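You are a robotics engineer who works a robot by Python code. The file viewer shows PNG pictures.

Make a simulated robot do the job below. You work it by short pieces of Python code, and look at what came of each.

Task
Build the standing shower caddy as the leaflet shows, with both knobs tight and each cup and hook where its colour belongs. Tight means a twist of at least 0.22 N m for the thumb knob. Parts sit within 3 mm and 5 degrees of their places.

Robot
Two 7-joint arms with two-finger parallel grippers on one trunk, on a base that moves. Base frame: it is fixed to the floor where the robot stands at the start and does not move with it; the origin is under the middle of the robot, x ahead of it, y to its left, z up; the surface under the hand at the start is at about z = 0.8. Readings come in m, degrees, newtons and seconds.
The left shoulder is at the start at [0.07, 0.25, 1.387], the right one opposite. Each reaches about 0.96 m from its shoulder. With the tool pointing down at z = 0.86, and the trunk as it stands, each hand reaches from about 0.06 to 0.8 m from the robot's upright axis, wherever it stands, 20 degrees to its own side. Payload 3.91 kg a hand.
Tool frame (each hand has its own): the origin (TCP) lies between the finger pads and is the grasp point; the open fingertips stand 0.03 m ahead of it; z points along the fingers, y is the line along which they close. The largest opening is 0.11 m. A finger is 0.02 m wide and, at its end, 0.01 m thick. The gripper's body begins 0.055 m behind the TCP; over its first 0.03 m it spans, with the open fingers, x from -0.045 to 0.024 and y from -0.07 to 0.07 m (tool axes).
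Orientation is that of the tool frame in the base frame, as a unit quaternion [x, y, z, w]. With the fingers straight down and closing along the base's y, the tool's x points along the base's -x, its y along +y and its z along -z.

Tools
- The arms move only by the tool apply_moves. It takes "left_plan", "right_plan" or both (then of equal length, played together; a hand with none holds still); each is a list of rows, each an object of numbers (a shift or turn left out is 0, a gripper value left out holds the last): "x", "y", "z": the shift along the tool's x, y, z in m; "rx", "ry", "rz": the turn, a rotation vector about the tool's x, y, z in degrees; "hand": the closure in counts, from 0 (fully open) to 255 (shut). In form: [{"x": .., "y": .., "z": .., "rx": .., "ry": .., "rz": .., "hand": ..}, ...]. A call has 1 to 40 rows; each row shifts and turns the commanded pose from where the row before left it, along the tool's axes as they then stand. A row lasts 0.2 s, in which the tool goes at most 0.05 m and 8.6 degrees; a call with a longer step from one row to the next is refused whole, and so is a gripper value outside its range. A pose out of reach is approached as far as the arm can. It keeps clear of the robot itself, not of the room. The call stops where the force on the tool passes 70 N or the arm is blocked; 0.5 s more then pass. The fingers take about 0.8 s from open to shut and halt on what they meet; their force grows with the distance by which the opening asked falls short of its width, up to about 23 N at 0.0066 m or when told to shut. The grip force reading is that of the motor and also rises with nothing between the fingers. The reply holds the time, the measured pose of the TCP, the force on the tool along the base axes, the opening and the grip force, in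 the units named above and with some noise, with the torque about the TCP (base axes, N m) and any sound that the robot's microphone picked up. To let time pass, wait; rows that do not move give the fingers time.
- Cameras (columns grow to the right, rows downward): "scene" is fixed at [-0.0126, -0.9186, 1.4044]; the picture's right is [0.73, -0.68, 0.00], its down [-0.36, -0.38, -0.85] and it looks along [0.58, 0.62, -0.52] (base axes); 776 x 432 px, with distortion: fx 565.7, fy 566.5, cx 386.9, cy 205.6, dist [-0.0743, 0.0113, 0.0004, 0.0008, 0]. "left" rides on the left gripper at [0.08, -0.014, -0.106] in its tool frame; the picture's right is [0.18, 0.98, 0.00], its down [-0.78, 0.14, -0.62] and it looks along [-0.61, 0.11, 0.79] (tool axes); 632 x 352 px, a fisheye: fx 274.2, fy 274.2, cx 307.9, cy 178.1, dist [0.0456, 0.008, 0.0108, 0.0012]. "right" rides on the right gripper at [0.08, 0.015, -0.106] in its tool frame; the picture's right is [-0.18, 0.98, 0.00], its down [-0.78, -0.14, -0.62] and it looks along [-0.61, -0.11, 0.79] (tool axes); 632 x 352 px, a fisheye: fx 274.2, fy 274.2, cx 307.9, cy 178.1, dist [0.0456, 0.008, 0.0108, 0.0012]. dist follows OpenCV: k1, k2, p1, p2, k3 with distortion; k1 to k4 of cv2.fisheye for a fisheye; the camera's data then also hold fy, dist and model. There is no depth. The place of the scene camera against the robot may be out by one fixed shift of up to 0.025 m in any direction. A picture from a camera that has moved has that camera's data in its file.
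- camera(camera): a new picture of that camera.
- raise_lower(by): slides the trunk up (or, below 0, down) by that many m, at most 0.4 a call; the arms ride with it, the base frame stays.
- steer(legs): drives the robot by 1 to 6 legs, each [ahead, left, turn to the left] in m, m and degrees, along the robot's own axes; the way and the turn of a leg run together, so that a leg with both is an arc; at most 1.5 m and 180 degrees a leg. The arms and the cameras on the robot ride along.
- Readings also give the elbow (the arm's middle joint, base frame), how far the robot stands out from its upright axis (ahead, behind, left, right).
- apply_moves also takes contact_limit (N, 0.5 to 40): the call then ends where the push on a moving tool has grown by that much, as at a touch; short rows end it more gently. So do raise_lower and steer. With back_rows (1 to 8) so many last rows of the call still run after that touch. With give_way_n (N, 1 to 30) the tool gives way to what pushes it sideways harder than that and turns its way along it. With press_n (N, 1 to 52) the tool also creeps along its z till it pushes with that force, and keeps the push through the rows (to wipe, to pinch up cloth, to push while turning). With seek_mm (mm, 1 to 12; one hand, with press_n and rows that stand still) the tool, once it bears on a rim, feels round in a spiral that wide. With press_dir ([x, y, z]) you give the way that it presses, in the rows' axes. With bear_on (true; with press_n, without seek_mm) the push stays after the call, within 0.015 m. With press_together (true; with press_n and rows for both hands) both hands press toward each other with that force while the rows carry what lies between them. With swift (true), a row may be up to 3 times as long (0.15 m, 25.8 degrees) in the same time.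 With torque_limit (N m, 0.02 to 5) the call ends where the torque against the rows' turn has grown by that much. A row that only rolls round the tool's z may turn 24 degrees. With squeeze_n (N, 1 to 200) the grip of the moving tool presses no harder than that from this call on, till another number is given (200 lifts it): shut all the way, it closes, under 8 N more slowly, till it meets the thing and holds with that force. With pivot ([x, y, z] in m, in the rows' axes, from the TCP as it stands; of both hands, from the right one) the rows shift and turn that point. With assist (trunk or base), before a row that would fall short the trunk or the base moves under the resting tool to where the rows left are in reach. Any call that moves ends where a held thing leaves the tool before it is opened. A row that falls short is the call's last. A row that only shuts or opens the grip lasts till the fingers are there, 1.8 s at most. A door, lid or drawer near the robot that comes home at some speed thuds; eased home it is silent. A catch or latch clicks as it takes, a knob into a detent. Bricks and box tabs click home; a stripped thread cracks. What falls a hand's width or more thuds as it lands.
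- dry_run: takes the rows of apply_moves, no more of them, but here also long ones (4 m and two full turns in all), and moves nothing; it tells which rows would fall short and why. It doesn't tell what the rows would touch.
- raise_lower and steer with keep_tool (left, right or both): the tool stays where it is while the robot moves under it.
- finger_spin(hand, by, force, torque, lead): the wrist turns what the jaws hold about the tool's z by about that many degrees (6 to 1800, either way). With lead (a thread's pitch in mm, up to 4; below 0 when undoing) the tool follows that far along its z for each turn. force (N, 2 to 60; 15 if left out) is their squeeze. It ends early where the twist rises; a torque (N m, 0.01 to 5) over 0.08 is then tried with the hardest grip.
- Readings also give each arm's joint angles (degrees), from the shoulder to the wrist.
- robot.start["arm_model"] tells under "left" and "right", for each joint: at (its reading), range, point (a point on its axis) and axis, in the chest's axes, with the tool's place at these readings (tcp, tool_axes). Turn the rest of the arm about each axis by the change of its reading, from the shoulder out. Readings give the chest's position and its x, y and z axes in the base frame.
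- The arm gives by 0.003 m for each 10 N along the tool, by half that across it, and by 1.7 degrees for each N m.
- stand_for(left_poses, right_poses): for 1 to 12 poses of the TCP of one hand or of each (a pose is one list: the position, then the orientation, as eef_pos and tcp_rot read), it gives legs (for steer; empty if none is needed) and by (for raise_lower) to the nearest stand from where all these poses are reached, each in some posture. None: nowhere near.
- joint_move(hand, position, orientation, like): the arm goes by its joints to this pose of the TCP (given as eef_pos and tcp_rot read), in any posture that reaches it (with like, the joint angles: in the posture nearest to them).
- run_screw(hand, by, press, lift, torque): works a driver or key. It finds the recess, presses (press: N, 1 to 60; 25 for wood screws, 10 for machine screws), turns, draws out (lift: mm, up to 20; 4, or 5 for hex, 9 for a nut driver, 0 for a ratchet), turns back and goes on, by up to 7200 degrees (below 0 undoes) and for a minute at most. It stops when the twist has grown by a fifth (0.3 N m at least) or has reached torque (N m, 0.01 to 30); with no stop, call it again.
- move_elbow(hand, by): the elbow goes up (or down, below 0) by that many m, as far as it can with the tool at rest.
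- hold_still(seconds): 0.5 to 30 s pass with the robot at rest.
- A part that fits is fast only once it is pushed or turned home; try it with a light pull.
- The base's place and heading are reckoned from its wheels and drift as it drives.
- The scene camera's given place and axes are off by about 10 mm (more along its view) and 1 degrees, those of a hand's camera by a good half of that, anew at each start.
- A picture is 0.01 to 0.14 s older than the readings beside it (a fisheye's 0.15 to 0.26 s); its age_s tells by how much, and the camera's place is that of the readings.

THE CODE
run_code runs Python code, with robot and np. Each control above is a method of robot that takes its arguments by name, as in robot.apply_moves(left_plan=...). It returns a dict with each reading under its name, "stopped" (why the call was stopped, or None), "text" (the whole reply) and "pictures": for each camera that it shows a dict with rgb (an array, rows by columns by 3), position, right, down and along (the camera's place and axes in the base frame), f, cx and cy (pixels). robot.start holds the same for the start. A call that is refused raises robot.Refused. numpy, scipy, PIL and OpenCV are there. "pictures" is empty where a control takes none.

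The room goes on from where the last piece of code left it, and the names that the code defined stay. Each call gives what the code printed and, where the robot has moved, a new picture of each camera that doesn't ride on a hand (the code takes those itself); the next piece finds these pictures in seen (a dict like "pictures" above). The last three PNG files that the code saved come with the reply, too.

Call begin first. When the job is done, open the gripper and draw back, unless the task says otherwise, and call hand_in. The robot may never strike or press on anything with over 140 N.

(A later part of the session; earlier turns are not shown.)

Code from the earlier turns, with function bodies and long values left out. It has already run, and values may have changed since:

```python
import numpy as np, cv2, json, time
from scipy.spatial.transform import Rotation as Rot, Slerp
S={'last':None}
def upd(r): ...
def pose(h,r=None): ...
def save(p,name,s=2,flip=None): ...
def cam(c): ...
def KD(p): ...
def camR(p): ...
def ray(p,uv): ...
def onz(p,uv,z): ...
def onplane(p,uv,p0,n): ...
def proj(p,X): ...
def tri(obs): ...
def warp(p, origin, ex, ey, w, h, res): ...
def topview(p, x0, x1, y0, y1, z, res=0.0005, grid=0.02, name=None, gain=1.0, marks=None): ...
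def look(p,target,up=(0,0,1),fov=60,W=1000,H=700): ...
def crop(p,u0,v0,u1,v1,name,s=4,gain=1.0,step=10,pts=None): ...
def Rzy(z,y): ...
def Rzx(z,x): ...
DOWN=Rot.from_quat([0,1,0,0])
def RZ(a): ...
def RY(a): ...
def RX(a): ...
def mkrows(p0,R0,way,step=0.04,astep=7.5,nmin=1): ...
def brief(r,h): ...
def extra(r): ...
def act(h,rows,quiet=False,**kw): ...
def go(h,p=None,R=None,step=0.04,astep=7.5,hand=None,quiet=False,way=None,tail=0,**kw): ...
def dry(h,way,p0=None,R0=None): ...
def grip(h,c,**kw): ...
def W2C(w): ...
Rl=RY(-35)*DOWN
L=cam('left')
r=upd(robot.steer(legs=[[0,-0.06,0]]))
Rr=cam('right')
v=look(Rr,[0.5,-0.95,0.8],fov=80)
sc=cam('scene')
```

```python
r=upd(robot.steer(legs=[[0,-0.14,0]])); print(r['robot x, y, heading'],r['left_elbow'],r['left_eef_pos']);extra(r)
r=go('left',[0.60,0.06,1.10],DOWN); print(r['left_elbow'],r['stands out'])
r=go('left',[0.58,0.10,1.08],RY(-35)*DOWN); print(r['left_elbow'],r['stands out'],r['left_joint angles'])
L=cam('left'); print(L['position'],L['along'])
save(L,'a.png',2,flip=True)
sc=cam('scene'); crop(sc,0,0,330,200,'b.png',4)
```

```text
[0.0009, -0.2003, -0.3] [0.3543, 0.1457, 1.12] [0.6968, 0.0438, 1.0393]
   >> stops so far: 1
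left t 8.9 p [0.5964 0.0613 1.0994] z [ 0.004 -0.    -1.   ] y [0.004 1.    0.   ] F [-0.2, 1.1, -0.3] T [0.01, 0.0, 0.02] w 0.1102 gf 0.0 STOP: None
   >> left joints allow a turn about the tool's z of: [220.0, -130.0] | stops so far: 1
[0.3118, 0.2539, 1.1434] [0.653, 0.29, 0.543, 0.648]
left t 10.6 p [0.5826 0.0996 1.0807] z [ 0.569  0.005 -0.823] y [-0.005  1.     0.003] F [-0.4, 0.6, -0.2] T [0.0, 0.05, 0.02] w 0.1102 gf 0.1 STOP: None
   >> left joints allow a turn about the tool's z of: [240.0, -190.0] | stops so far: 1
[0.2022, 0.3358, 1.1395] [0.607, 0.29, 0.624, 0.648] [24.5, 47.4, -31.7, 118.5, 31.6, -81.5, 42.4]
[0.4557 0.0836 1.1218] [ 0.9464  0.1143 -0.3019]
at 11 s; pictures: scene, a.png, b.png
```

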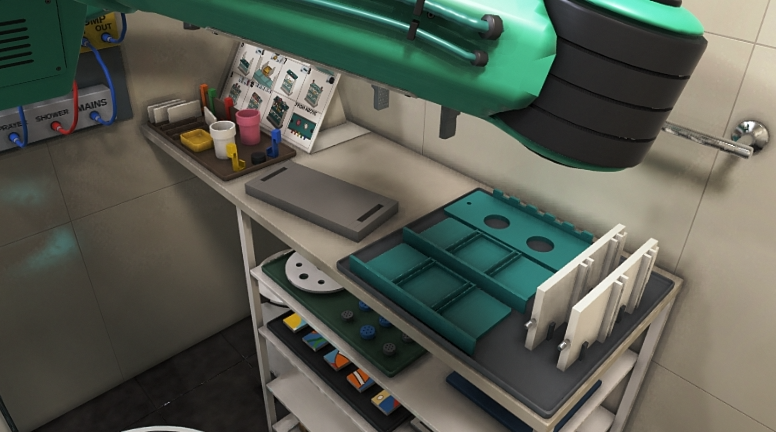

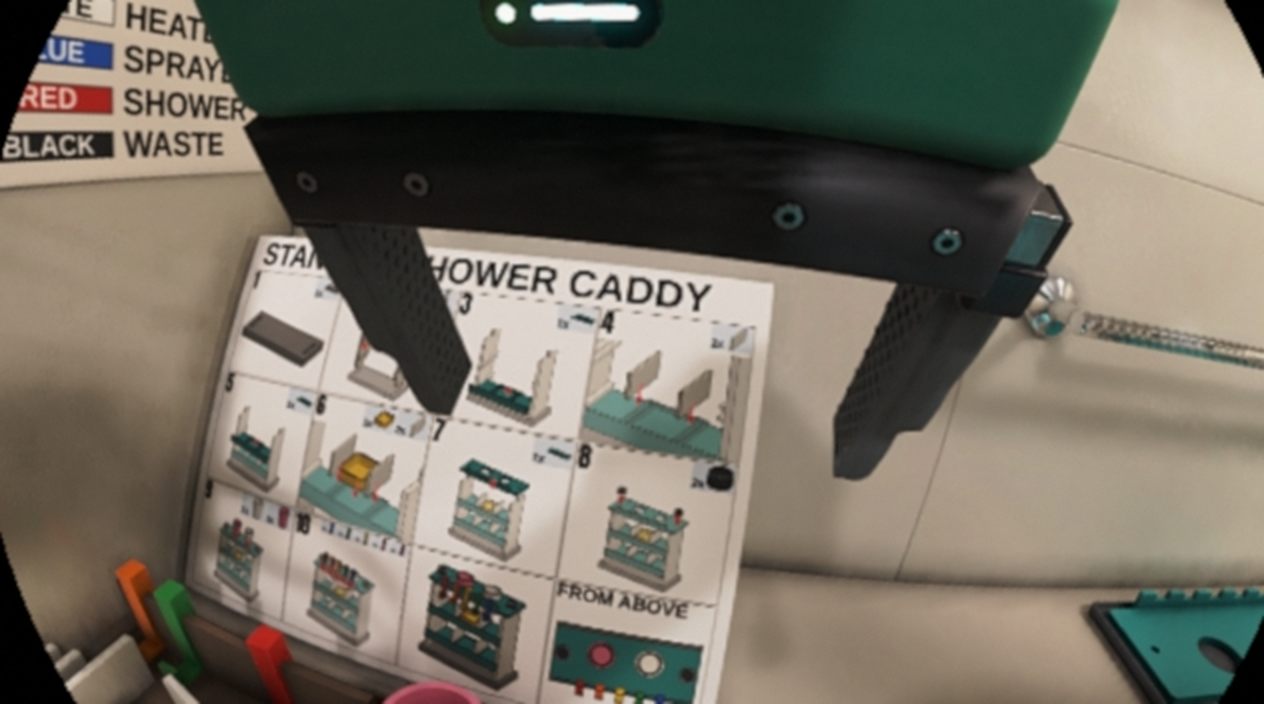

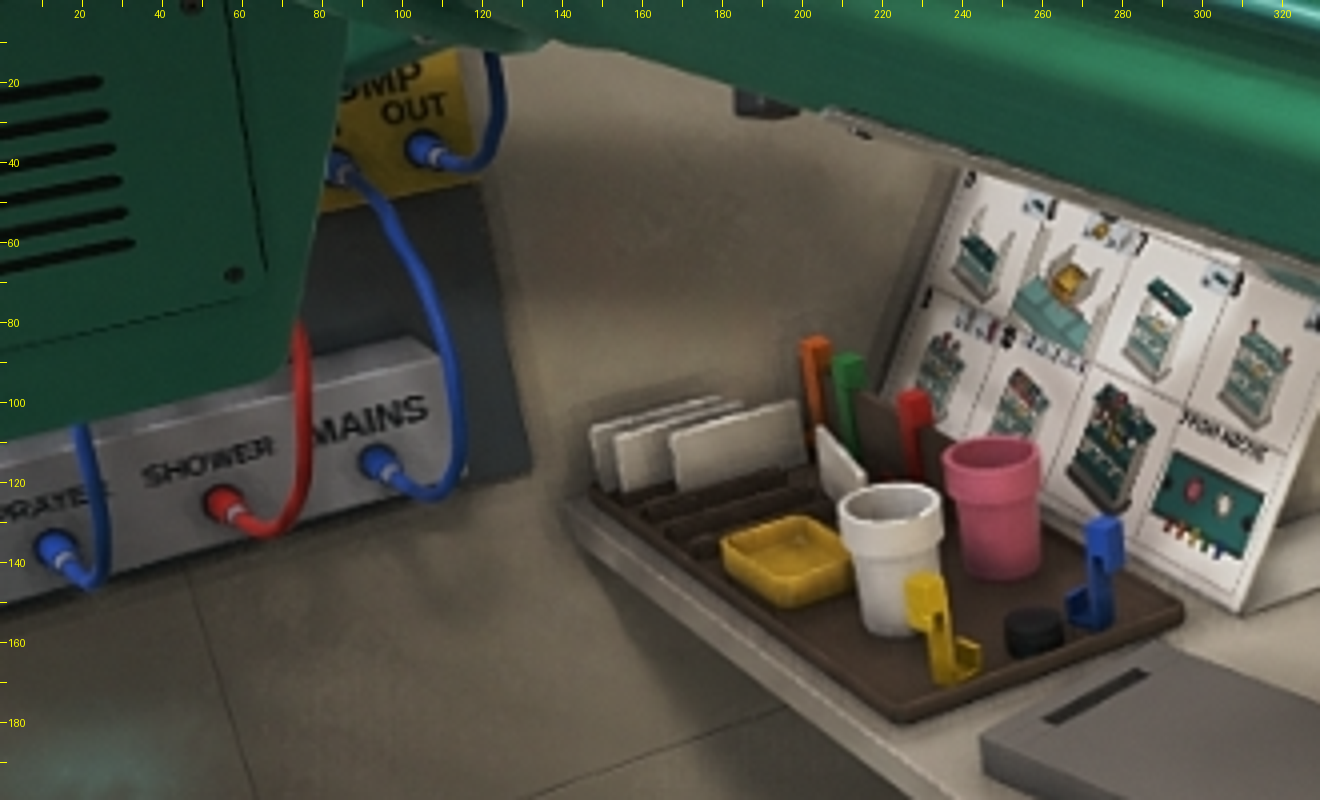

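```python
r=upd(robot.steer(legs=[[0,-0.08,0]])); print(r['robot x, y, heading'],r['left_elbow'],r['left_eef_pos']);extra(r)
r=upd(robot.move_elbow(hand='left',by=-0.08)); print(r['left_elbow'],r['stands out'],r['left_joint angles']);extra(r)
L1=cam('left')
r=go('left',[0.63,0.15,1.04],RY(-35)*DOWN); print(r['left_elbow'],r['stands out'],r['left_joint angles'])
L2=cam('left')
save(L1,'a.png',2);save(L2,'b.png',2)
```

```text
[-0.0022, -0.284, -0.4] [0.203, 0.2544, 1.1392] [0.5818, 0.0188, 1.0803]
   >> stops so far: 1
[0.1828, 0.1767, 1.0641] [0.606, 0.29, 0.541, 0.649] [16.0, 32.3, -14.7, 118.5, 24.1, -89.7, 26.6]
   >> stops so far: 1
left t 15.2 p [0.6296 0.1481 1.0414] z [ 0.571  0.002 -0.821] y [-0.001  1.     0.002] F [0.1, 0.0, 0.7] T [-0.04, -0.01, 0.0] w 0.1102 gf 0.0 STOP: None
   >> left joints allow a turn about the tool's z of: [220.0, -200.0] | stops so far: 1
[0.1717, 0.2198, 1.0916] [0.654, 0.29, 0.583, 0.647] [14.8, 39.5, -7.0, 101.8, 34.4, -75.0, 13.5]
at 15 s; pictures: scene, a.png, b.png
```

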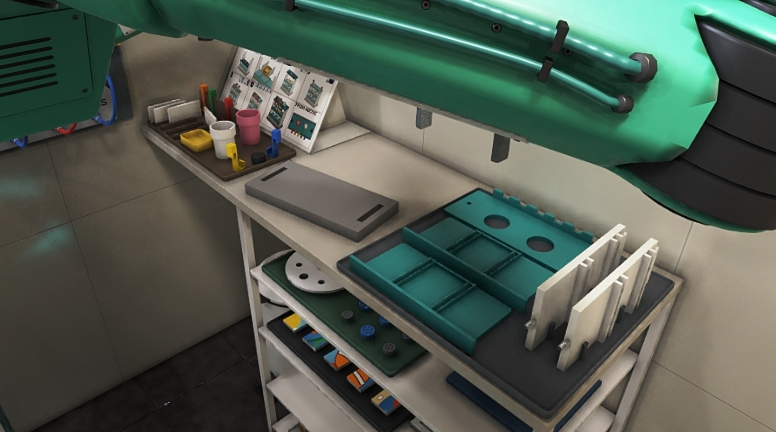

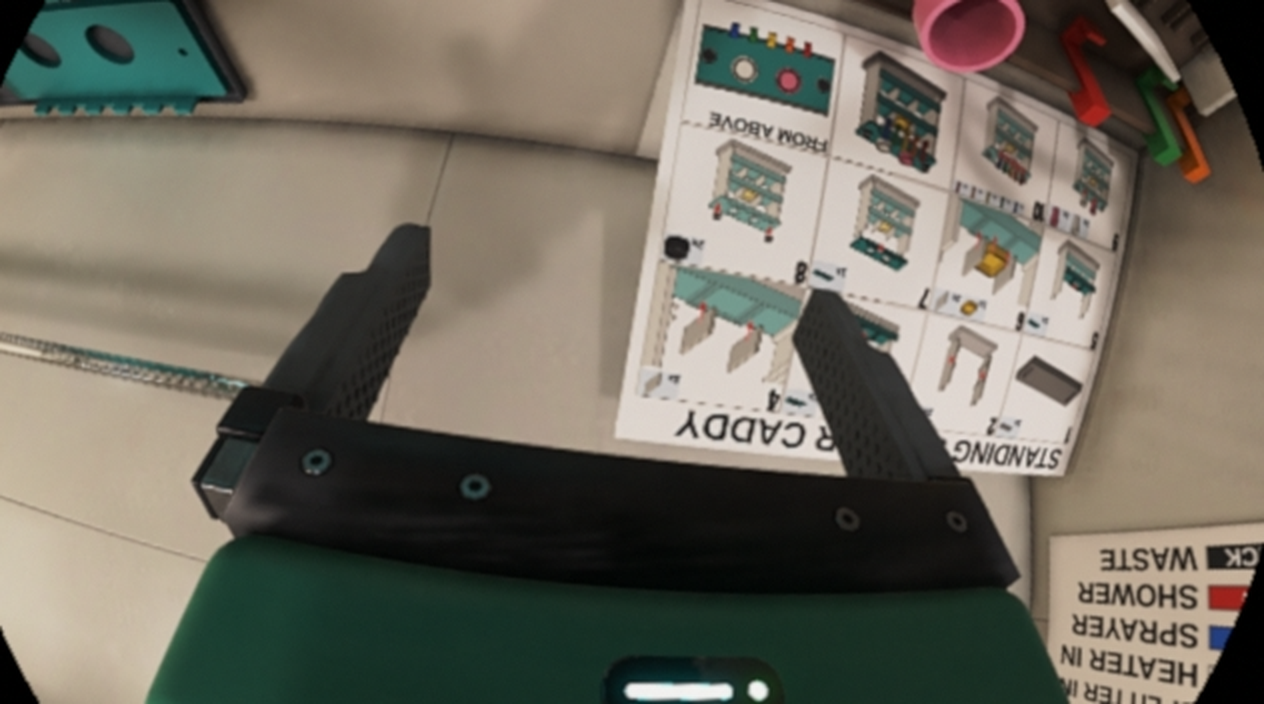

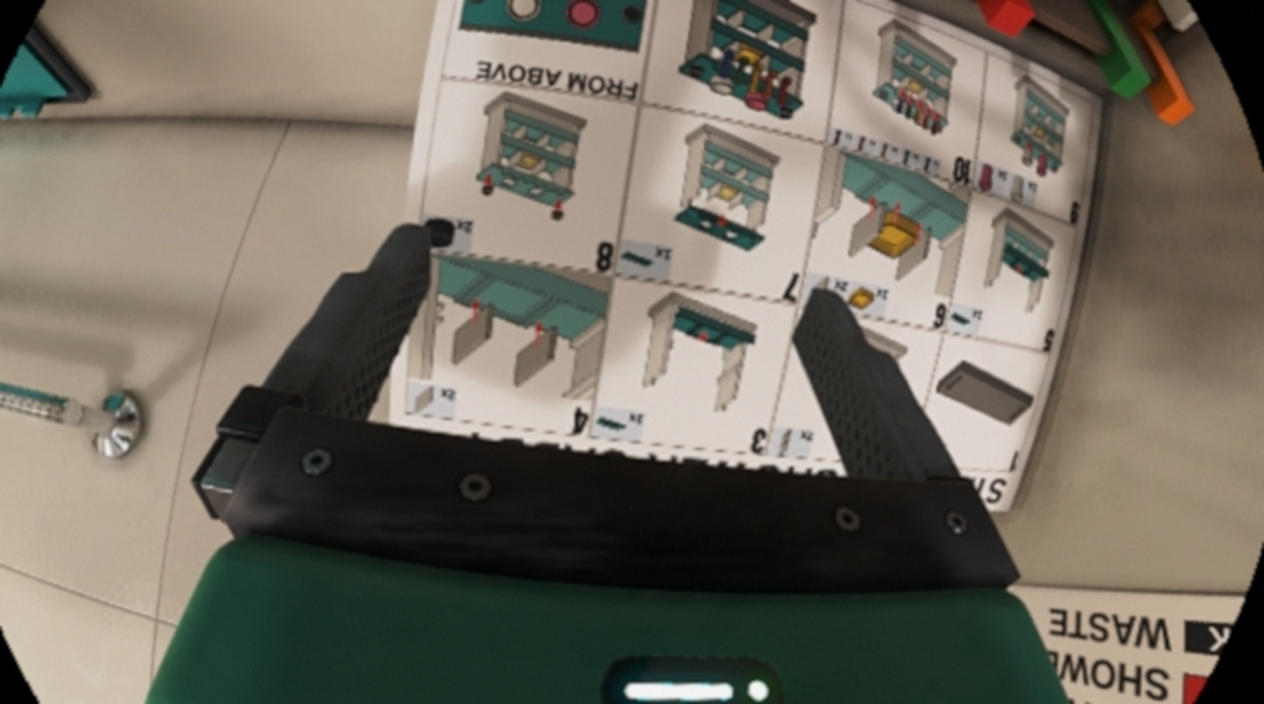

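```python
pr=[((789,80),(583,13)),((801,272),(604,257)),((774,399),(580,420)),((993,260),(895,235)),((1064,474),(1013,511)),((1038,211),(962,171)),((1049,379),(985,392))]
P=[]
for a,b in pr:
    X,e=tri([(L1,np.array(a)/2-.25),(L2,np.array(b)/2-.25)]); print(X,e);P.append(X)
P=np.array(P); c=P.mean(0); n=np.linalg.svd(P-c)[2][2]; n*=-np.sign(n[0]); print(c,n)
lf_c,lf_n=c,n
ex=np.cross([0,0,1],n);ex/=np.linalg.norm(ex); ey=np.cross(ex,n); print(ex,ey)
lf_o=P[4]-n*((P[4]-c)@n)
lf_ex,lf_ey=ex,ey
save(warp(L2,lf_o,ex,ey,0.44,0.36,0.0003),'a.png',1)
```

```text
[0.6858 0.1207 0.8485] [0.5 0.6]
[0.7451 0.1506 0.9544] [0.2 0.3]
[0.7889 0.1514 1.0288] [0.1 0.1]
[0.7214 0.305  0.9209] [0.2 0.3]
[0.8073 0.4708 1.0601] [0.3 0.4]
[0.7008 0.3469 0.8772] [0.4 0.5]
[0.7574 0.3957 0.9908] [0.1 0.1]
[0.7438 0.2773 0.9544] [-0.8644 -0.0107  0.5027]
[ 0.0123 -0.9999  0.    ] [-0.5026 -0.0062 -0.8645]
at 15 s; pictures: a.png
```

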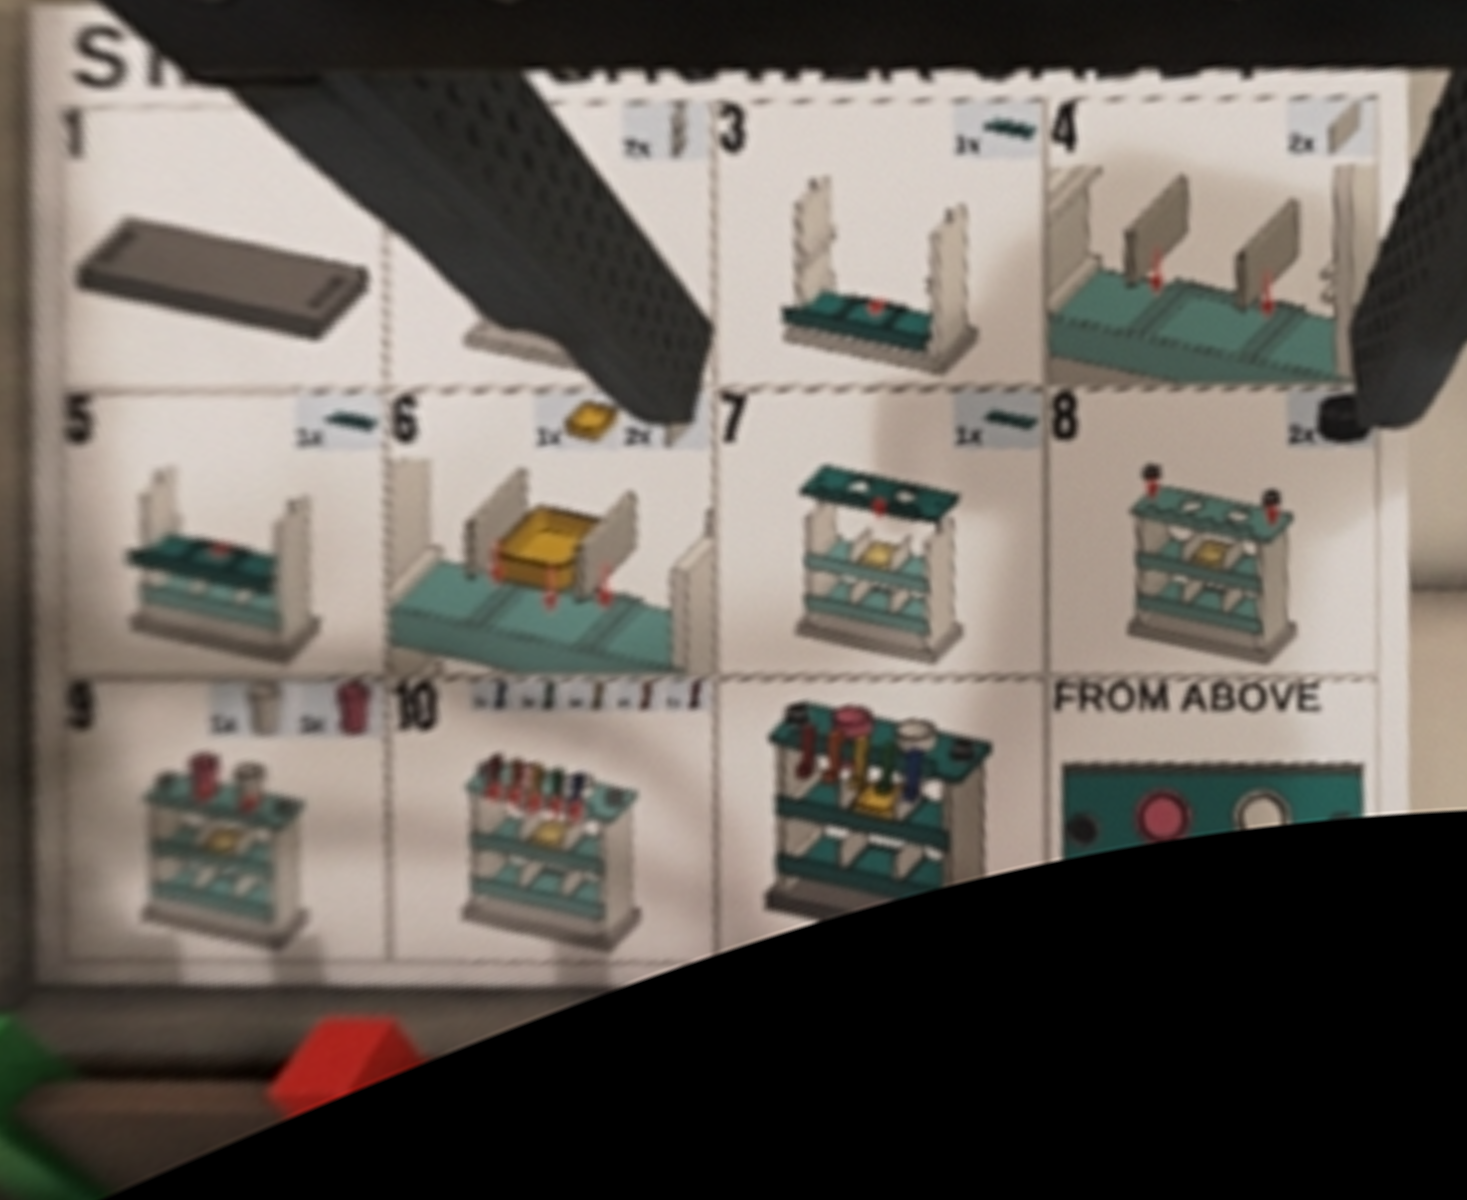

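```python
Ra=RY(-28)*DOWN
def lfpose(u,v,d=0.03,R=Ra):
    tip=lf_o+lf_ex*u+lf_ey*v+lf_n*d
    return tip-R.apply([0,0,0.03])
LF={}
def lfshot(u,v,key):
    r=go('left',lfpose(u,v),Ra,quiet=True,step=0.03,tail=1); print(r['left_eef_pos'],r['left_elbow'],r['stands out'],r['stopped'])
    LF[key]=cam('left'); return LF[key]
def lfw(p,u0,v0,w,h,name,res=0.00016):
    a=warp(p,lf_o+lf_ex*u0+lf_ey*v0,lf_ex,lf_ey,w,h,res); save(np.clip(a*1.2,0,255).astype(np.uint8),name,1)
p=lfshot(0.31,0.08,'34'); lfw(p,0.2,0.02,0.23,0.19,'a.png')
p=lfshot(0.17,0.08,'2'); lfw(p,0.06,0.02,0.23,0.19,'b.png')
```

```text
[0.7276, 0.1598, 1.0344] [0.2755, 0.1815, 1.122] [0.75, 0.29, 0.546, 0.648] None
[0.7266, 0.3021, 1.036] [0.2713, 0.2227, 1.1558] [0.747, 0.29, 0.656, 0.647] None
at 19 s; pictures: scene, a.png, b.png
```

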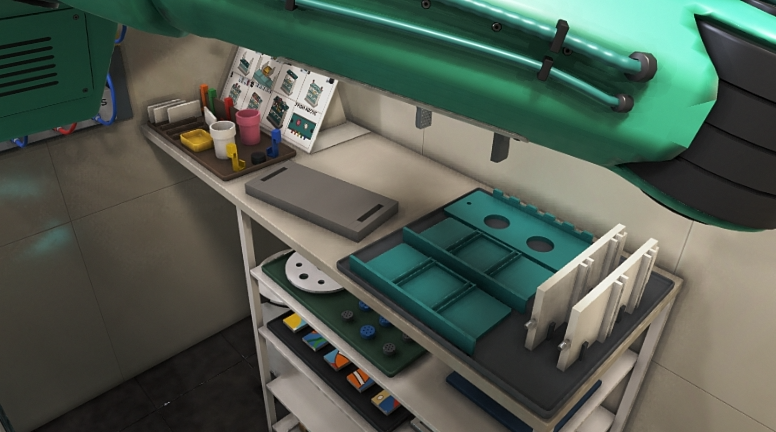

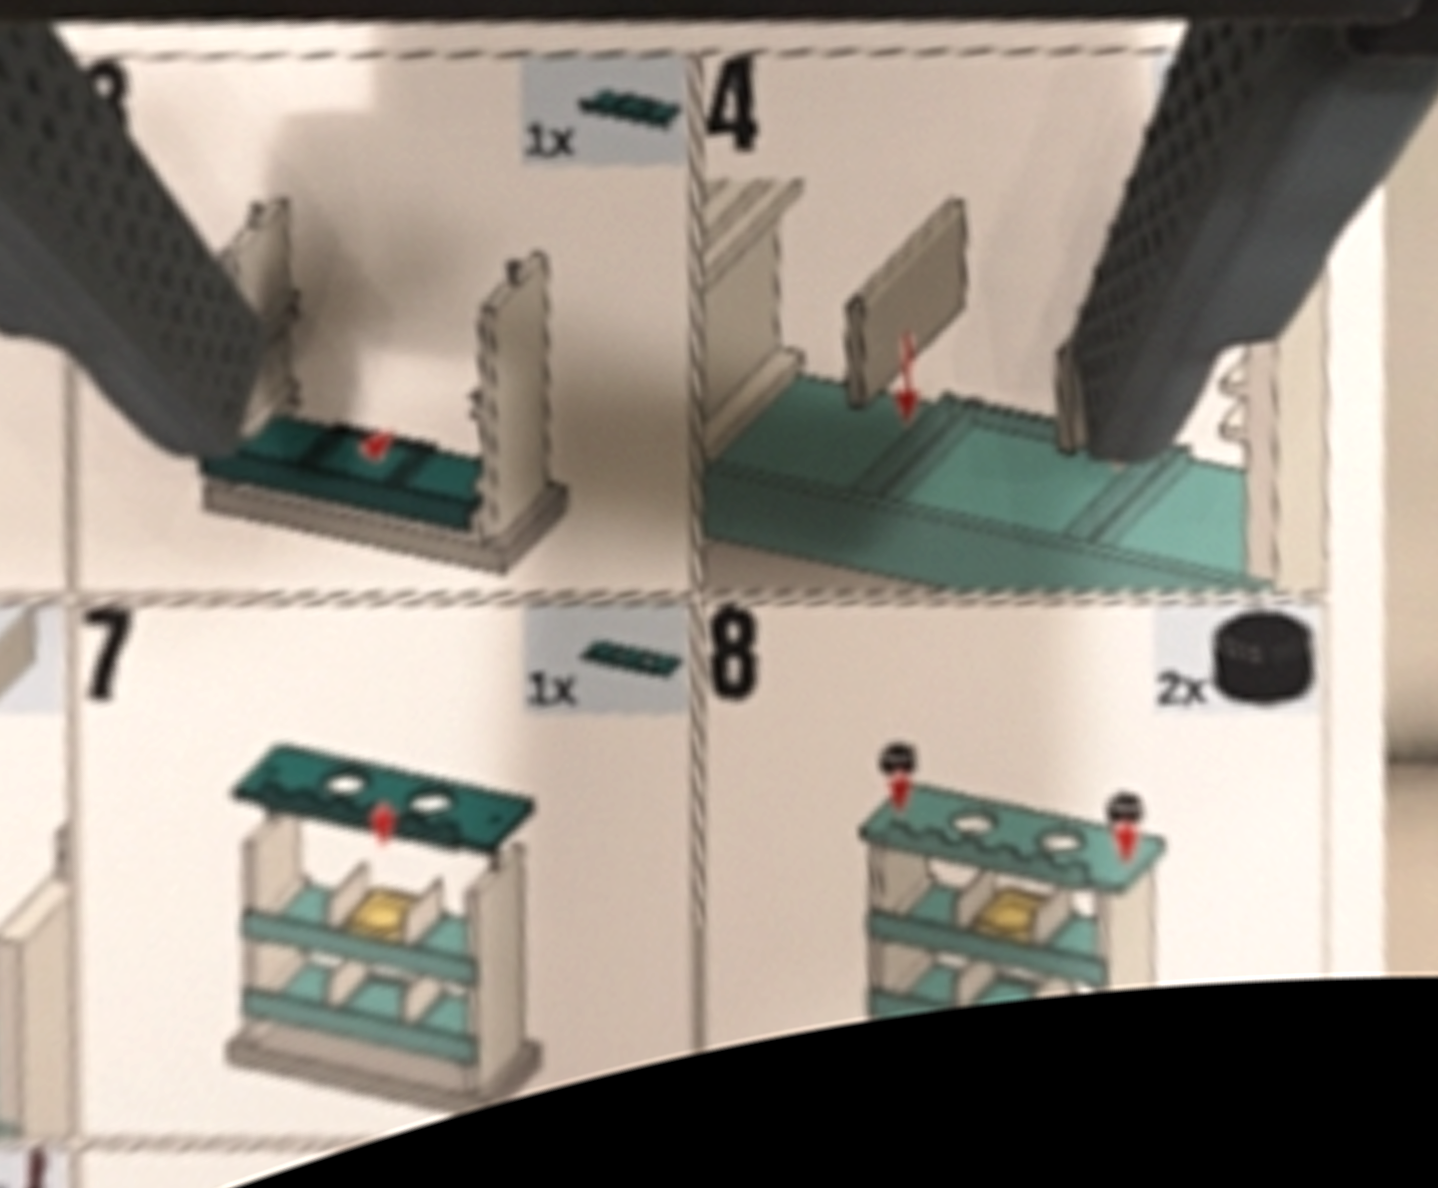

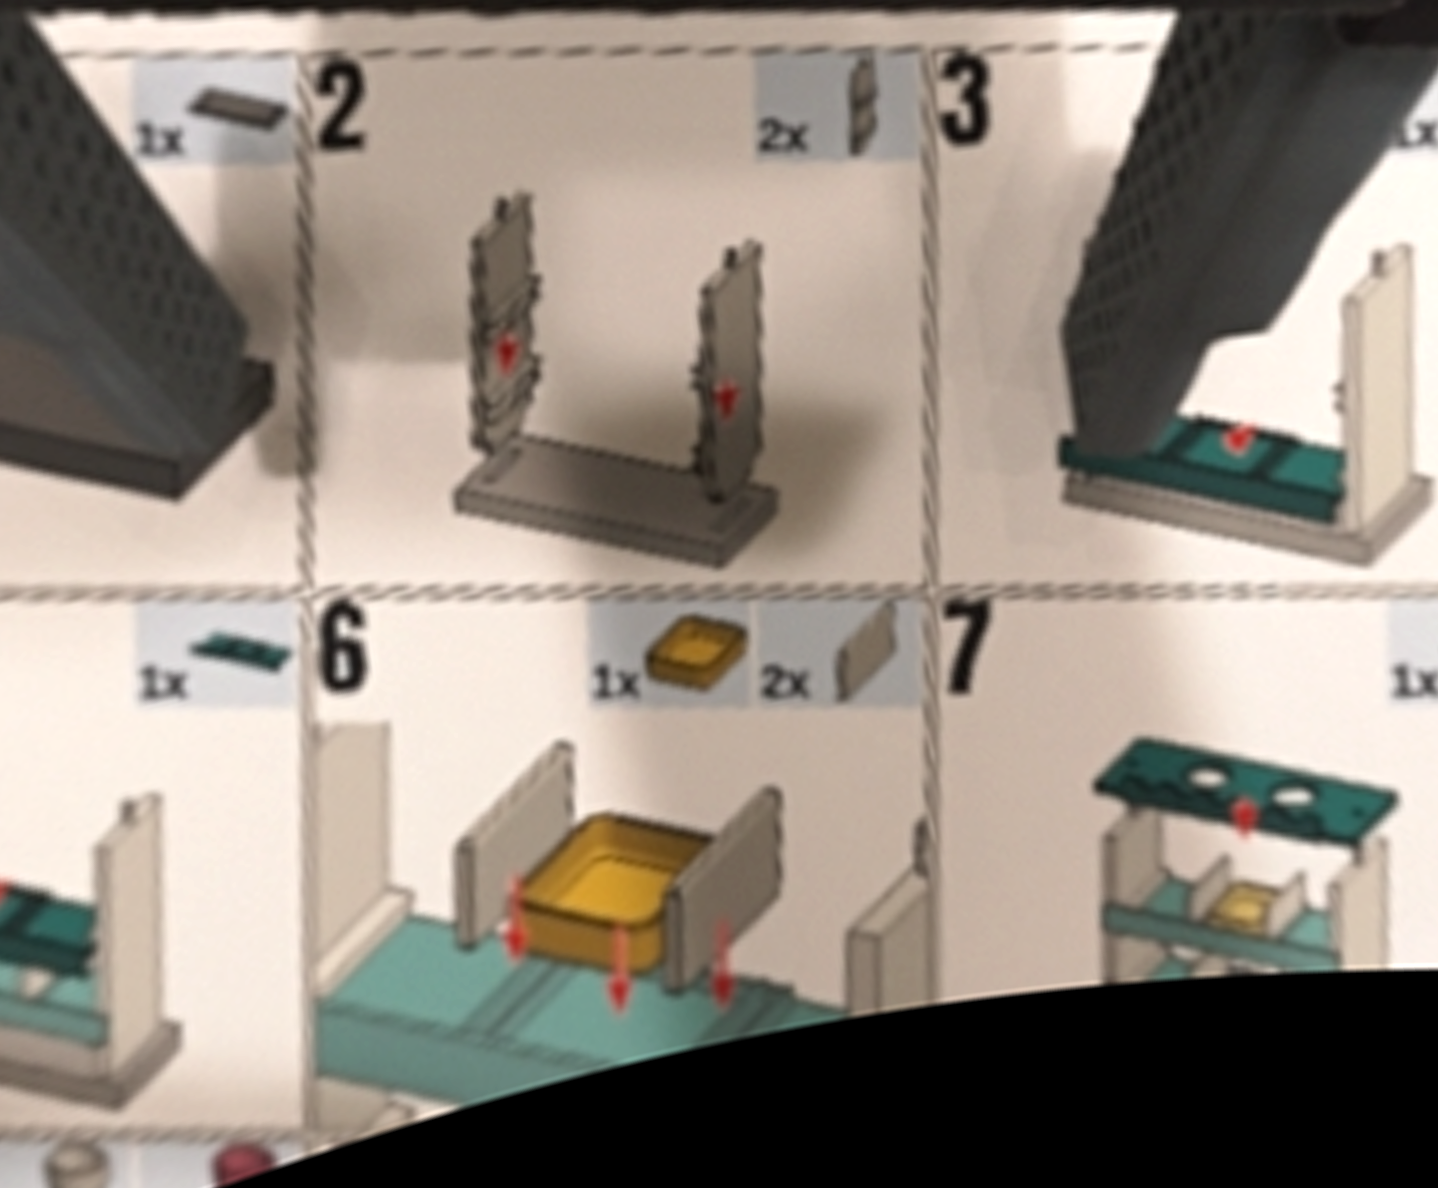

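```python
Ra=RY(-10)*DOWN
def lfshot(u,v,key,R):
    r=go('left',lfpose(u,v,0.035,R),R,quiet=True,step=0.03,tail=1); print(r['left_eef_pos'],r['left_elbow'],r['stands out'],r['stopped'])
    LF[key]=cam('left'); return LF[key]
p=lfshot(0.19,0.17,'10',Ra); lfw(p,0.01,0.11,0.31,0.19,'a.png',0.0002)
p=lfshot(0.32,0.185,'fin',Ra); lfw(p,0.2,0.19,0.23,0.11,'b.png',0.00015)
```

```text
[0.6846, 0.2784, 0.9638] [0.2817, 0.2086, 1.1476] [0.716, 0.29, 0.633, 0.647] None
[0.6794, 0.1499, 0.946] [0.2762, 0.173, 1.1089] [0.712, 0.29, 0.535, 0.648] None
at 22 s; pictures: scene, a.png, b.png
```

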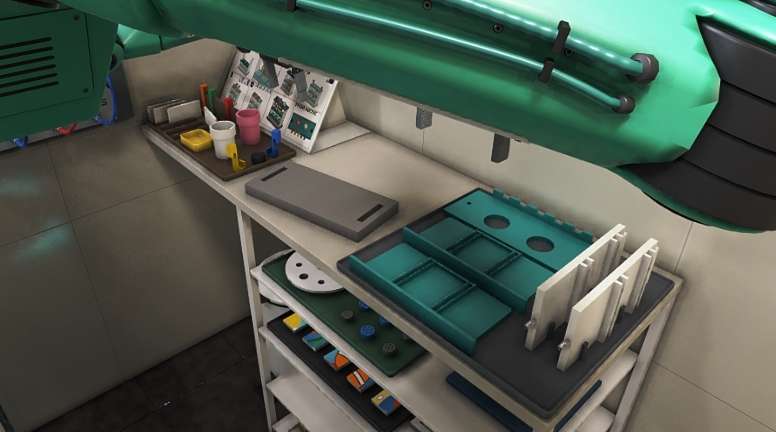

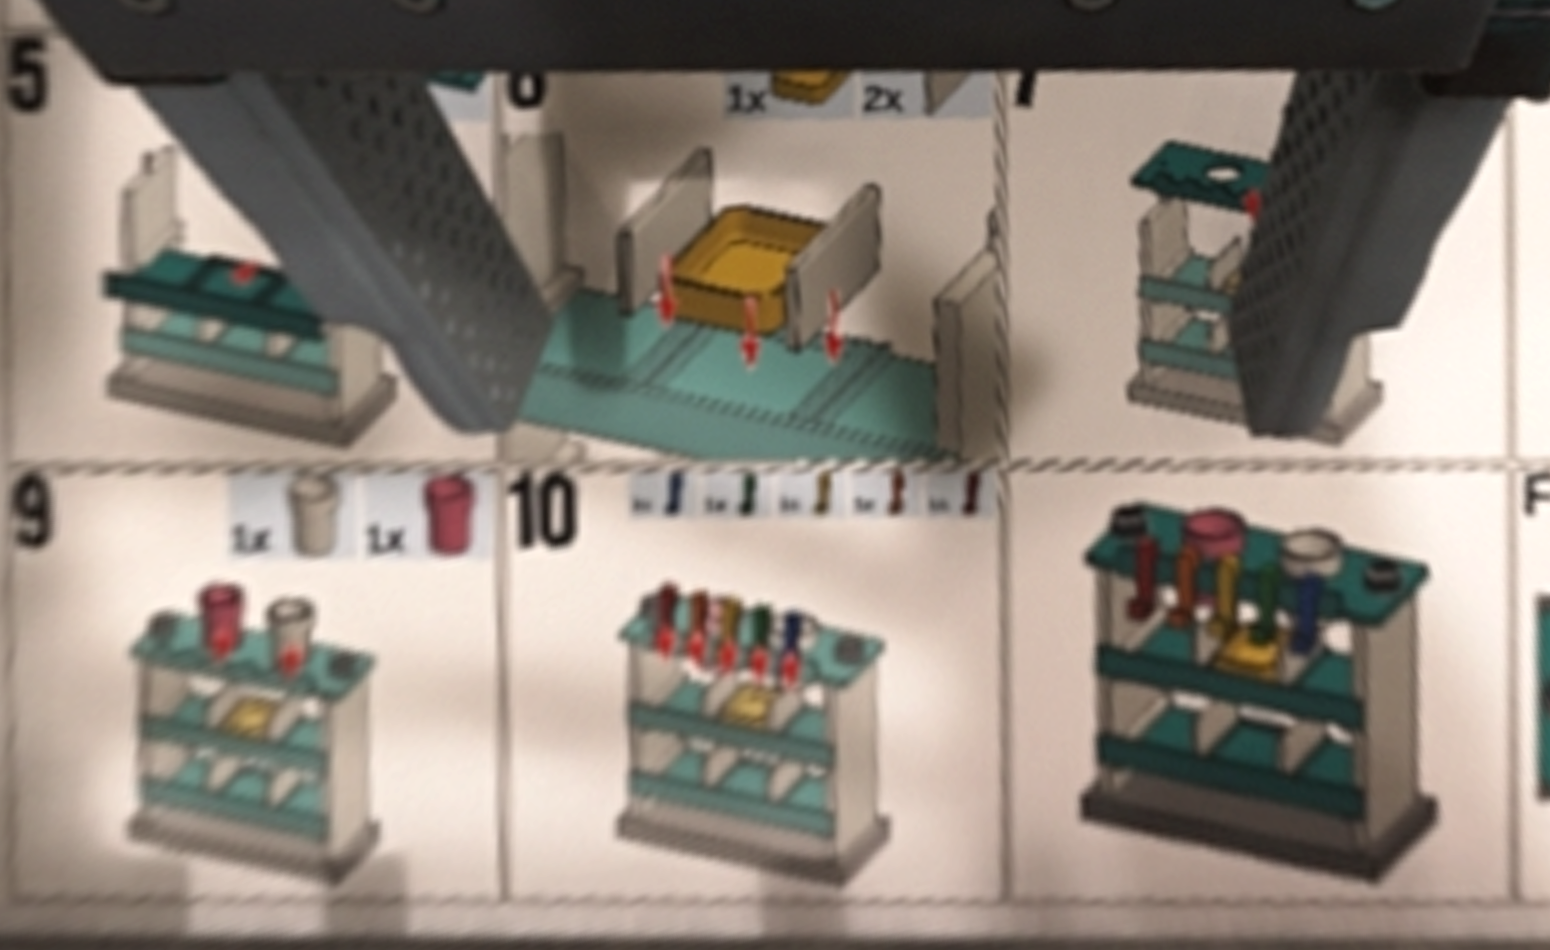

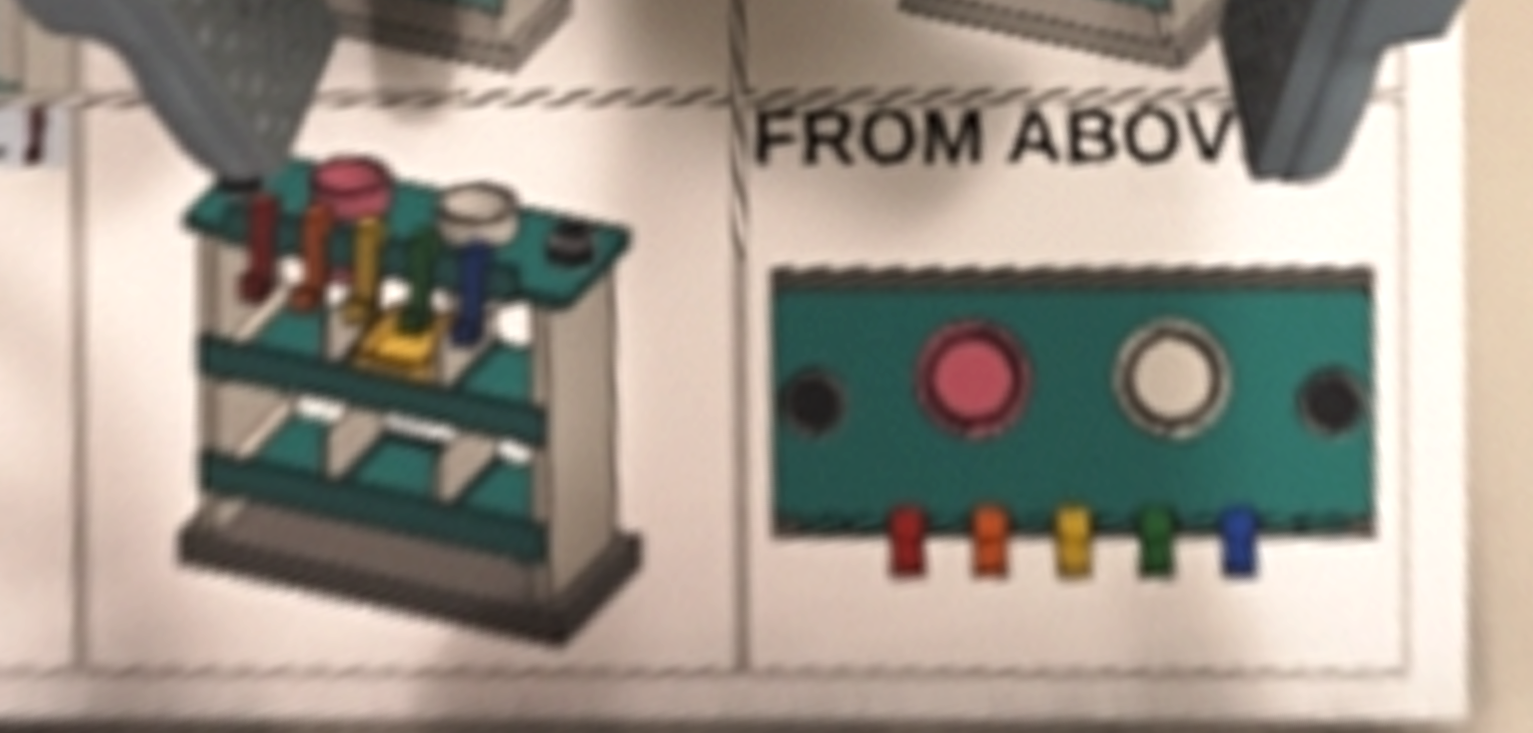

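```python
lib2=r'''
CAMOFF={'left':np.array([0.08,-0.014,-0.106]),'right':np.array([0.08,0.015,-0.106])}
def aim(h,target,R,d,ang=22):
    dirc=np.array([-np.sin(np.radians(ang)),0,np.cos(np.radians(ang))])
    return np.array(target)-R.apply(CAMOFF[h]+dirc*d)
def shot(h):
    r=robot.camera(camera=h); p=r['pictures'][h]
    p['h']=h; p['tp'],p['tR']=pose(h); p['w']=S['last'][h+'_width']
    return p
def still(s=0.5):
    return upd(robot.hold_still(seconds=s))
def st(h,r=None):
    r=r or S['last']; print('  elbow',r[h+'_elbow'],'out',r['stands out'],'q',r[h+'_joint angles'])
'''
open('/workdir/lib2.py','w').write(lib2); exec(lib2)
r=go('left',[0.62,0.15,1.05],RY(-20)*DOWN,quiet=True)
T=lf_o+lf_ex*0.28+lf_ey*0.17
print(T)
CL=[]
for (pitch,yaw,roll,d) in [(-25,0,0,0.27),(-25,0,45,0.27),(-25,0,90,0.27),(-25,20,0,0.27),(-25,0,-45,0.27),(-25,0,-80,0.27),(-45,15,0,0.25),(-5,0,0,0.3)]:
    R=RZ(yaw)*RY(pitch)*DOWN*RZ(roll); p=aim('left',T,R,d)
    pts=p+R.apply([[0,.065,.03],[0,-.065,.03],[0.11,0,-0.1],[-0.045,0.07,-0.055],[-0.045,-0.07,-0.055]])
    print(pitch,yaw,roll,p,'minz',pts[:,2].min().round(3),'leaf',((pts-lf_c)@lf_n).min().round(3),'ymax',pts[:,1].max().round(3))
```

```text
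[0.722  0.1897 0.915 ]
-25 0 0 [0.6419 0.2037 1.0369] minz 1.01 leaf 0.105 ymax 0.274
-25 0 45 [0.6564 0.2146 1.0437] minz 0.997 leaf 0.07 ymax 0.292
-25 0 90 [0.6737 0.2109 1.0518] minz 0.997 leaf 0.049 ymax 0.321
-25 20 0 [0.6419 0.1755 1.0369] minz 1.01 leaf 0.088 ymax 0.247
-25 0 -45 [0.6385 0.1847 1.0353] minz 0.989 leaf 0.082 ymax 0.266
-25 0 -80 [0.6452 0.1713 1.0385] minz 0.984 leaf 0.068 ymax 0.228
-45 15 0 [0.6232 0.1777 0.9943] minz 0.973 leaf 0.083 ymax 0.246
-5 0 0 [0.6748 0.2037 1.0837] minz 1.054 leaf 0.108 ymax 0.274
at 23 s; pictures: scene
```

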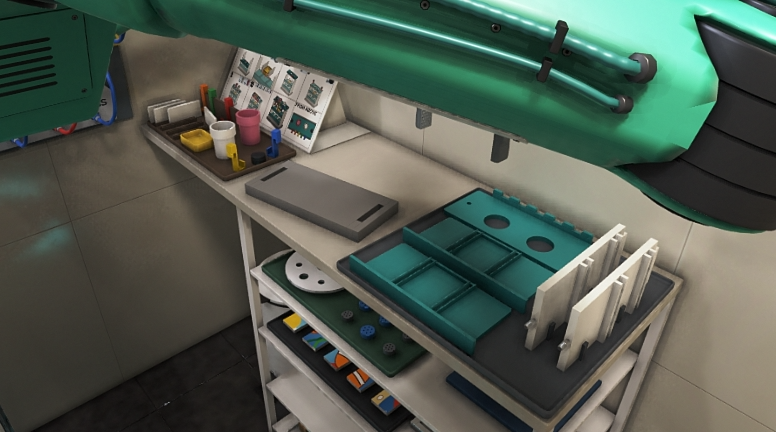

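```python
CL=[]
for (pitch,yaw,roll,d) in [(-25,0,0,0.27),(-25,0,45,0.27),(-25,0,90,0.28),(-25,20,0,0.27),(-25,0,-45,0.27),(-25,0,-80,0.27),(-45,15,0,0.25),(-5,0,0,0.3)]:
    R=RZ(yaw)*RY(pitch)*DOWN*RZ(roll); p=aim('left',T,R,d)
    r=go('left',p,R,quiet=True,astep=8); r=still(0.6); st('left')
    CL.append(shot('left'))
    if r['stopped'] or r['stands out'][2]>0.68: break
ims=[cv2.resize(warp(p,lf_o+lf_ex*0.1,lf_ex,lf_ey,0.36,0.3,0.0008),None,fx=1,fy=1) for p in CL]
save(np.vstack([np.hstack(ims[:4]),np.hstack(ims[4:])]),'a.png',1)
```

```text
elbow [0.2018, 0.2295, 1.116] out [0.664, 0.29, 0.591, 0.647] q [21.9, 41.8, -7.7, 90.4, 41.1, -81.9, 5.9]
  elbow [0.2104, 0.2625, 1.1566] out [0.716, 0.29, 0.626, 0.647] q [27.0, 48.7, -18.0, 87.6, 48.2, -76.5, -34.4]
  elbow [0.2214, 0.2779, 1.1923] out [0.74, 0.29, 0.646, 0.647] q [33.8, 53.3, -27.8, 86.0, 53.3, -74.0, -76.5]
  elbow [0.2141, 0.1952, 1.0899] out [0.682, 0.29, 0.555, 0.648] q [22.4, 35.2, -7.9, 94.7, 25.9, -89.6, 28.0]
  elbow [0.2129, 0.1639, 1.0697] out [0.699, 0.29, 0.526, 0.648] q [20.7, 29.4, 3.9, 93.0, 29.8, -89.8, 43.2]
  elbow [0.2324, 0.1084, 1.0469] out [0.715, 0.29, 0.503, 0.648] q [22.7, 20.2, 10.8, 93.5, 20.2, -94.6, 71.1]
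  elbow [0.127, 0.2065, 1.0683] out [0.666, 0.29, 0.566, 0.647] q [6.9, 36.7, -5.8, 100.6, 16.9, -61.5, 30.0]
  elbow [0.2947, 0.2174, 1.1713] out [0.712, 0.29, 0.581, 0.648] q [42.7, 39.8, -18.9, 74.7, 44.4, -103.4, 4.6]
at 43 s; pictures: scene, a.png
```

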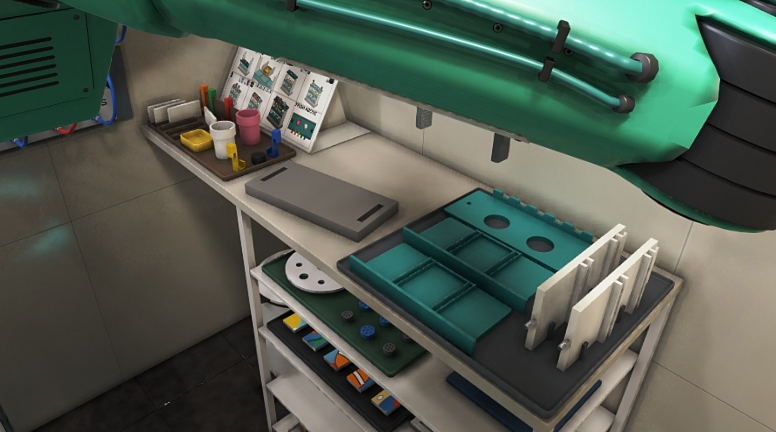

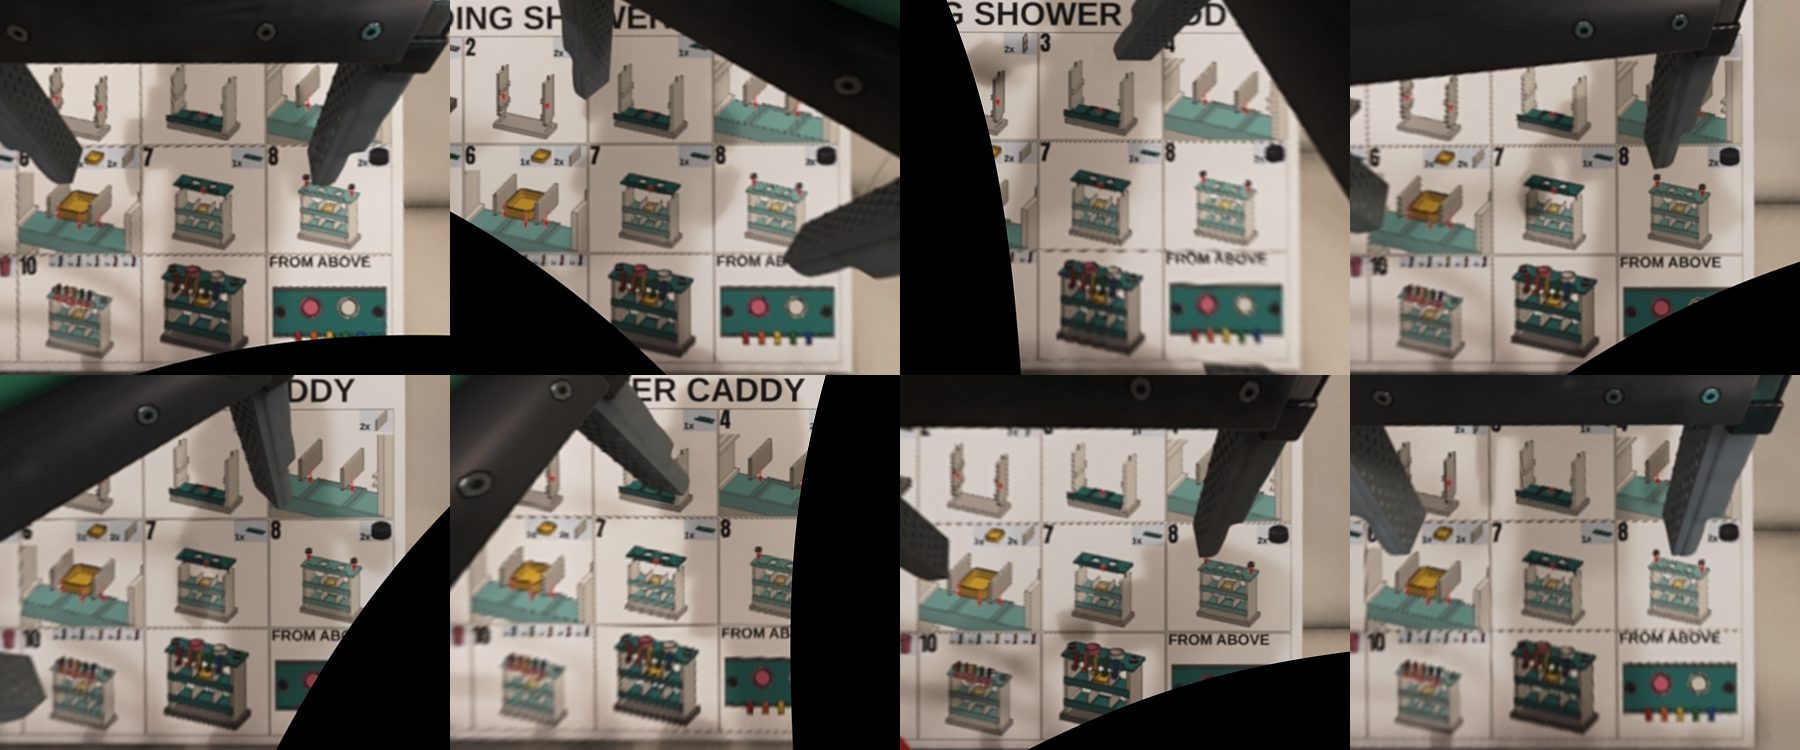

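```python
lib3=r'''
from scipy.optimize import least_squares
CAL={'left':np.zeros(6),'right':np.zeros(6)}
def fixcam(p,c=None):
    # returns copy with corrected pose; correction is in nominal camera axes
    raw=p.get('raw',p); c=CAL[raw['h']] if c is None else c
    M=camR(raw); q=dict(raw); q['raw']=raw
    M2=M@Rot.from_rotvec(c[3:]).as_matrix()
    q['position']=np.array(raw['position'])+M@c[:3]; q['right'],q['down'],q['along']=M2.T
    return q
def gray(a):
    g=cv2.cvtColor(a,cv2.COLOR_RGB2GRAY).astype(np.float32); g=np.log(g+20)
    return cv2.GaussianBlur(g,(0,0),1.0)-cv2.GaussianBlur(g,(0,0),7)
def matchplane(pics,refs,o,ex,ey,w,h,res,half=16,srch=14,thr=0.85,nfeat=80):
    W=[warp(p,o,ex,ey,w,h,res) for p in pics]; G=[gray(a) for a in W]; tracks=[]
    for ri in refs:
        cs=cv2.goodFeaturesToTrack(cv2.GaussianBlur(G[ri],(0,0),1.5),nfeat,0.02,18,blockSize=11)
        for c in cs[:,0].astype(int):
            x,y=c; m=half+srch
            if x<m or y<m or x>=G[0].shape[1]-m-1 or y>=G[0].shape[0]-m-1: continue
            t=G[ri][y-half:y+half+1,x-half:x+half+1]; ob={}
            for i in range(len(pics)):
                if W[i][y-half:y+half+1,x-half:x+half+1].max(2).min()<2 : continue
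                s=cv2.matchTemplate(G[i][y-m:y+m+1,x-m:x+m+1],t,cv2.TM_CCOEFF_NORMED)
                _,mx,_,(a,b)=cv2.minMaxLoc(s)
                if mx<thr or a in(0,2*srch) or b in (0,2*srch): continue
                da=0.5*(s[b,a-1]-s[b,a+1])/(s[b,a-1]-2*mx+s[b,a+1]); db=0.5*(s[b-1,a]-s[b+1,a])/(s[b-1,a]-2*mx+s[b+1,a])
                X=np.array(o)+np.array(ex)*res*(x+a+da-srch)+np.array(ey)*res*(y+b+db-srch)
                ob[i]=proj(pics[i],X)[0]
            if len(ob)>=4: tracks.append(ob)
    return tracks
def ba(pics,tracks,hands=('left',),verbose=True):
    n=len(tracks); idx=[[(k,t[i]) for k,t in enumerate(tracks) if i in t] for i in range(len(pics))]
    def res(x,ret=False):
        cs={h:x[6*j:6*j+6] for j,h in enumerate(hands)}
        P=[fixcam(p,cs.get(p['h'])) for p in pics]
        A=np.zeros((n,3,3));b=np.zeros((n,3))
        for p,L in zip(P,idx):
            if not L: continue
            k=[a for a,_ in L]; d=ray(p,[u for _,u in L]); M=np.eye(3)-d[:,:,None]*d[:,None,:]
            A[k]+=M; b[k]+=M@p['position']
        X=np.linalg.solve(A,b[...,None])[...,0]
        E=[(proj(p,X[[a for a,_ in L]])-np.array([u for _,u in L])) if L else np.zeros((0,2)) for p,L in zip(P,idx)]
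        if ret: return X,E
        return np.r_[np.concatenate(E).ravel(),x*20]
    x0=np.concatenate([CAL[h] for h in hands])
    s=least_squares(res,x0,loss='soft_l1',f_scale=0.5,x_scale=0.01)
    X,E=res(s.x,True); _,E0=res(x0*0,True)
    if verbose:
        print('sol mm',s.x.reshape(-1,6)[:,:3]*1000,'deg',np.degrees(s.x.reshape(-1,6)[:,3:]))
        for e,e0 in zip(E,E0): print(len(e),'mean',e.mean(0).round(2),'med',np.median(np.linalg.norm(e,axis=1)).round(2),'before',np.median(np.linalg.norm(e0,axis=1)).round(2))
    return s.x,X
'''
open('/workdir/lib3.py','w').write(lib3); exec(lib3)
allL=list(CL)
for p in [L1,L2]+list(LF.values()):
    p['h']='left'; allL.append(p)
trk=matchplane(allL,[7,4,1],lf_o+lf_ex*0.05,lf_ex,lf_ey,0.37,0.3,0.0006)
print(len(trk))
x,X=ba(allL,trk)
c=np.median(X,0); n=np.linalg.svd(X-X.mean(0))[2][2]; print(n,np.std((X-c)@n))
```

```text
162
sol mm [[-3.9538  2.3311 -0.7411]] deg [[-0.1389  0.6207  0.4393]]
130 mean [0.5  0.05] med 0.46 before 0.51
134 mean [-0.01 -0.13] med 0.25 before 0.77
125 mean [-0.07 -0.95] med 0.85 before 0.93
128 mean [0.11 0.25] med 0.32 before 0.35
139 mean [0.7  0.14] med 0.75 before 1.5
128 mean [ 0.61 -0.63] med 0.93 before 1.62
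124 mean [-0.74  1.63] med 1.86 before 1.04
152 mean [-0.2   0.33] med 0.42 before 1.66
154 mean [-0.67 -0.33] med 0.86 before 0.28
127 mean [ 0.92 -0.01] med 1.01 before 1.13
82 mean [-0.79 -0.07] med 0.99 before 2.09
65 mean [-1.47 -0.77] med 1.71 before 0.9
109 mean [ 0.18 -0.3 ] med 0.43 before 1.38
94 mean [-0.48  0.48] med 0.7 before 3.04
[ 0.8632  0.0074 -0.5049] 0.00046381729156083374
at 43 s; pictures: none, as the robot has not moved
```

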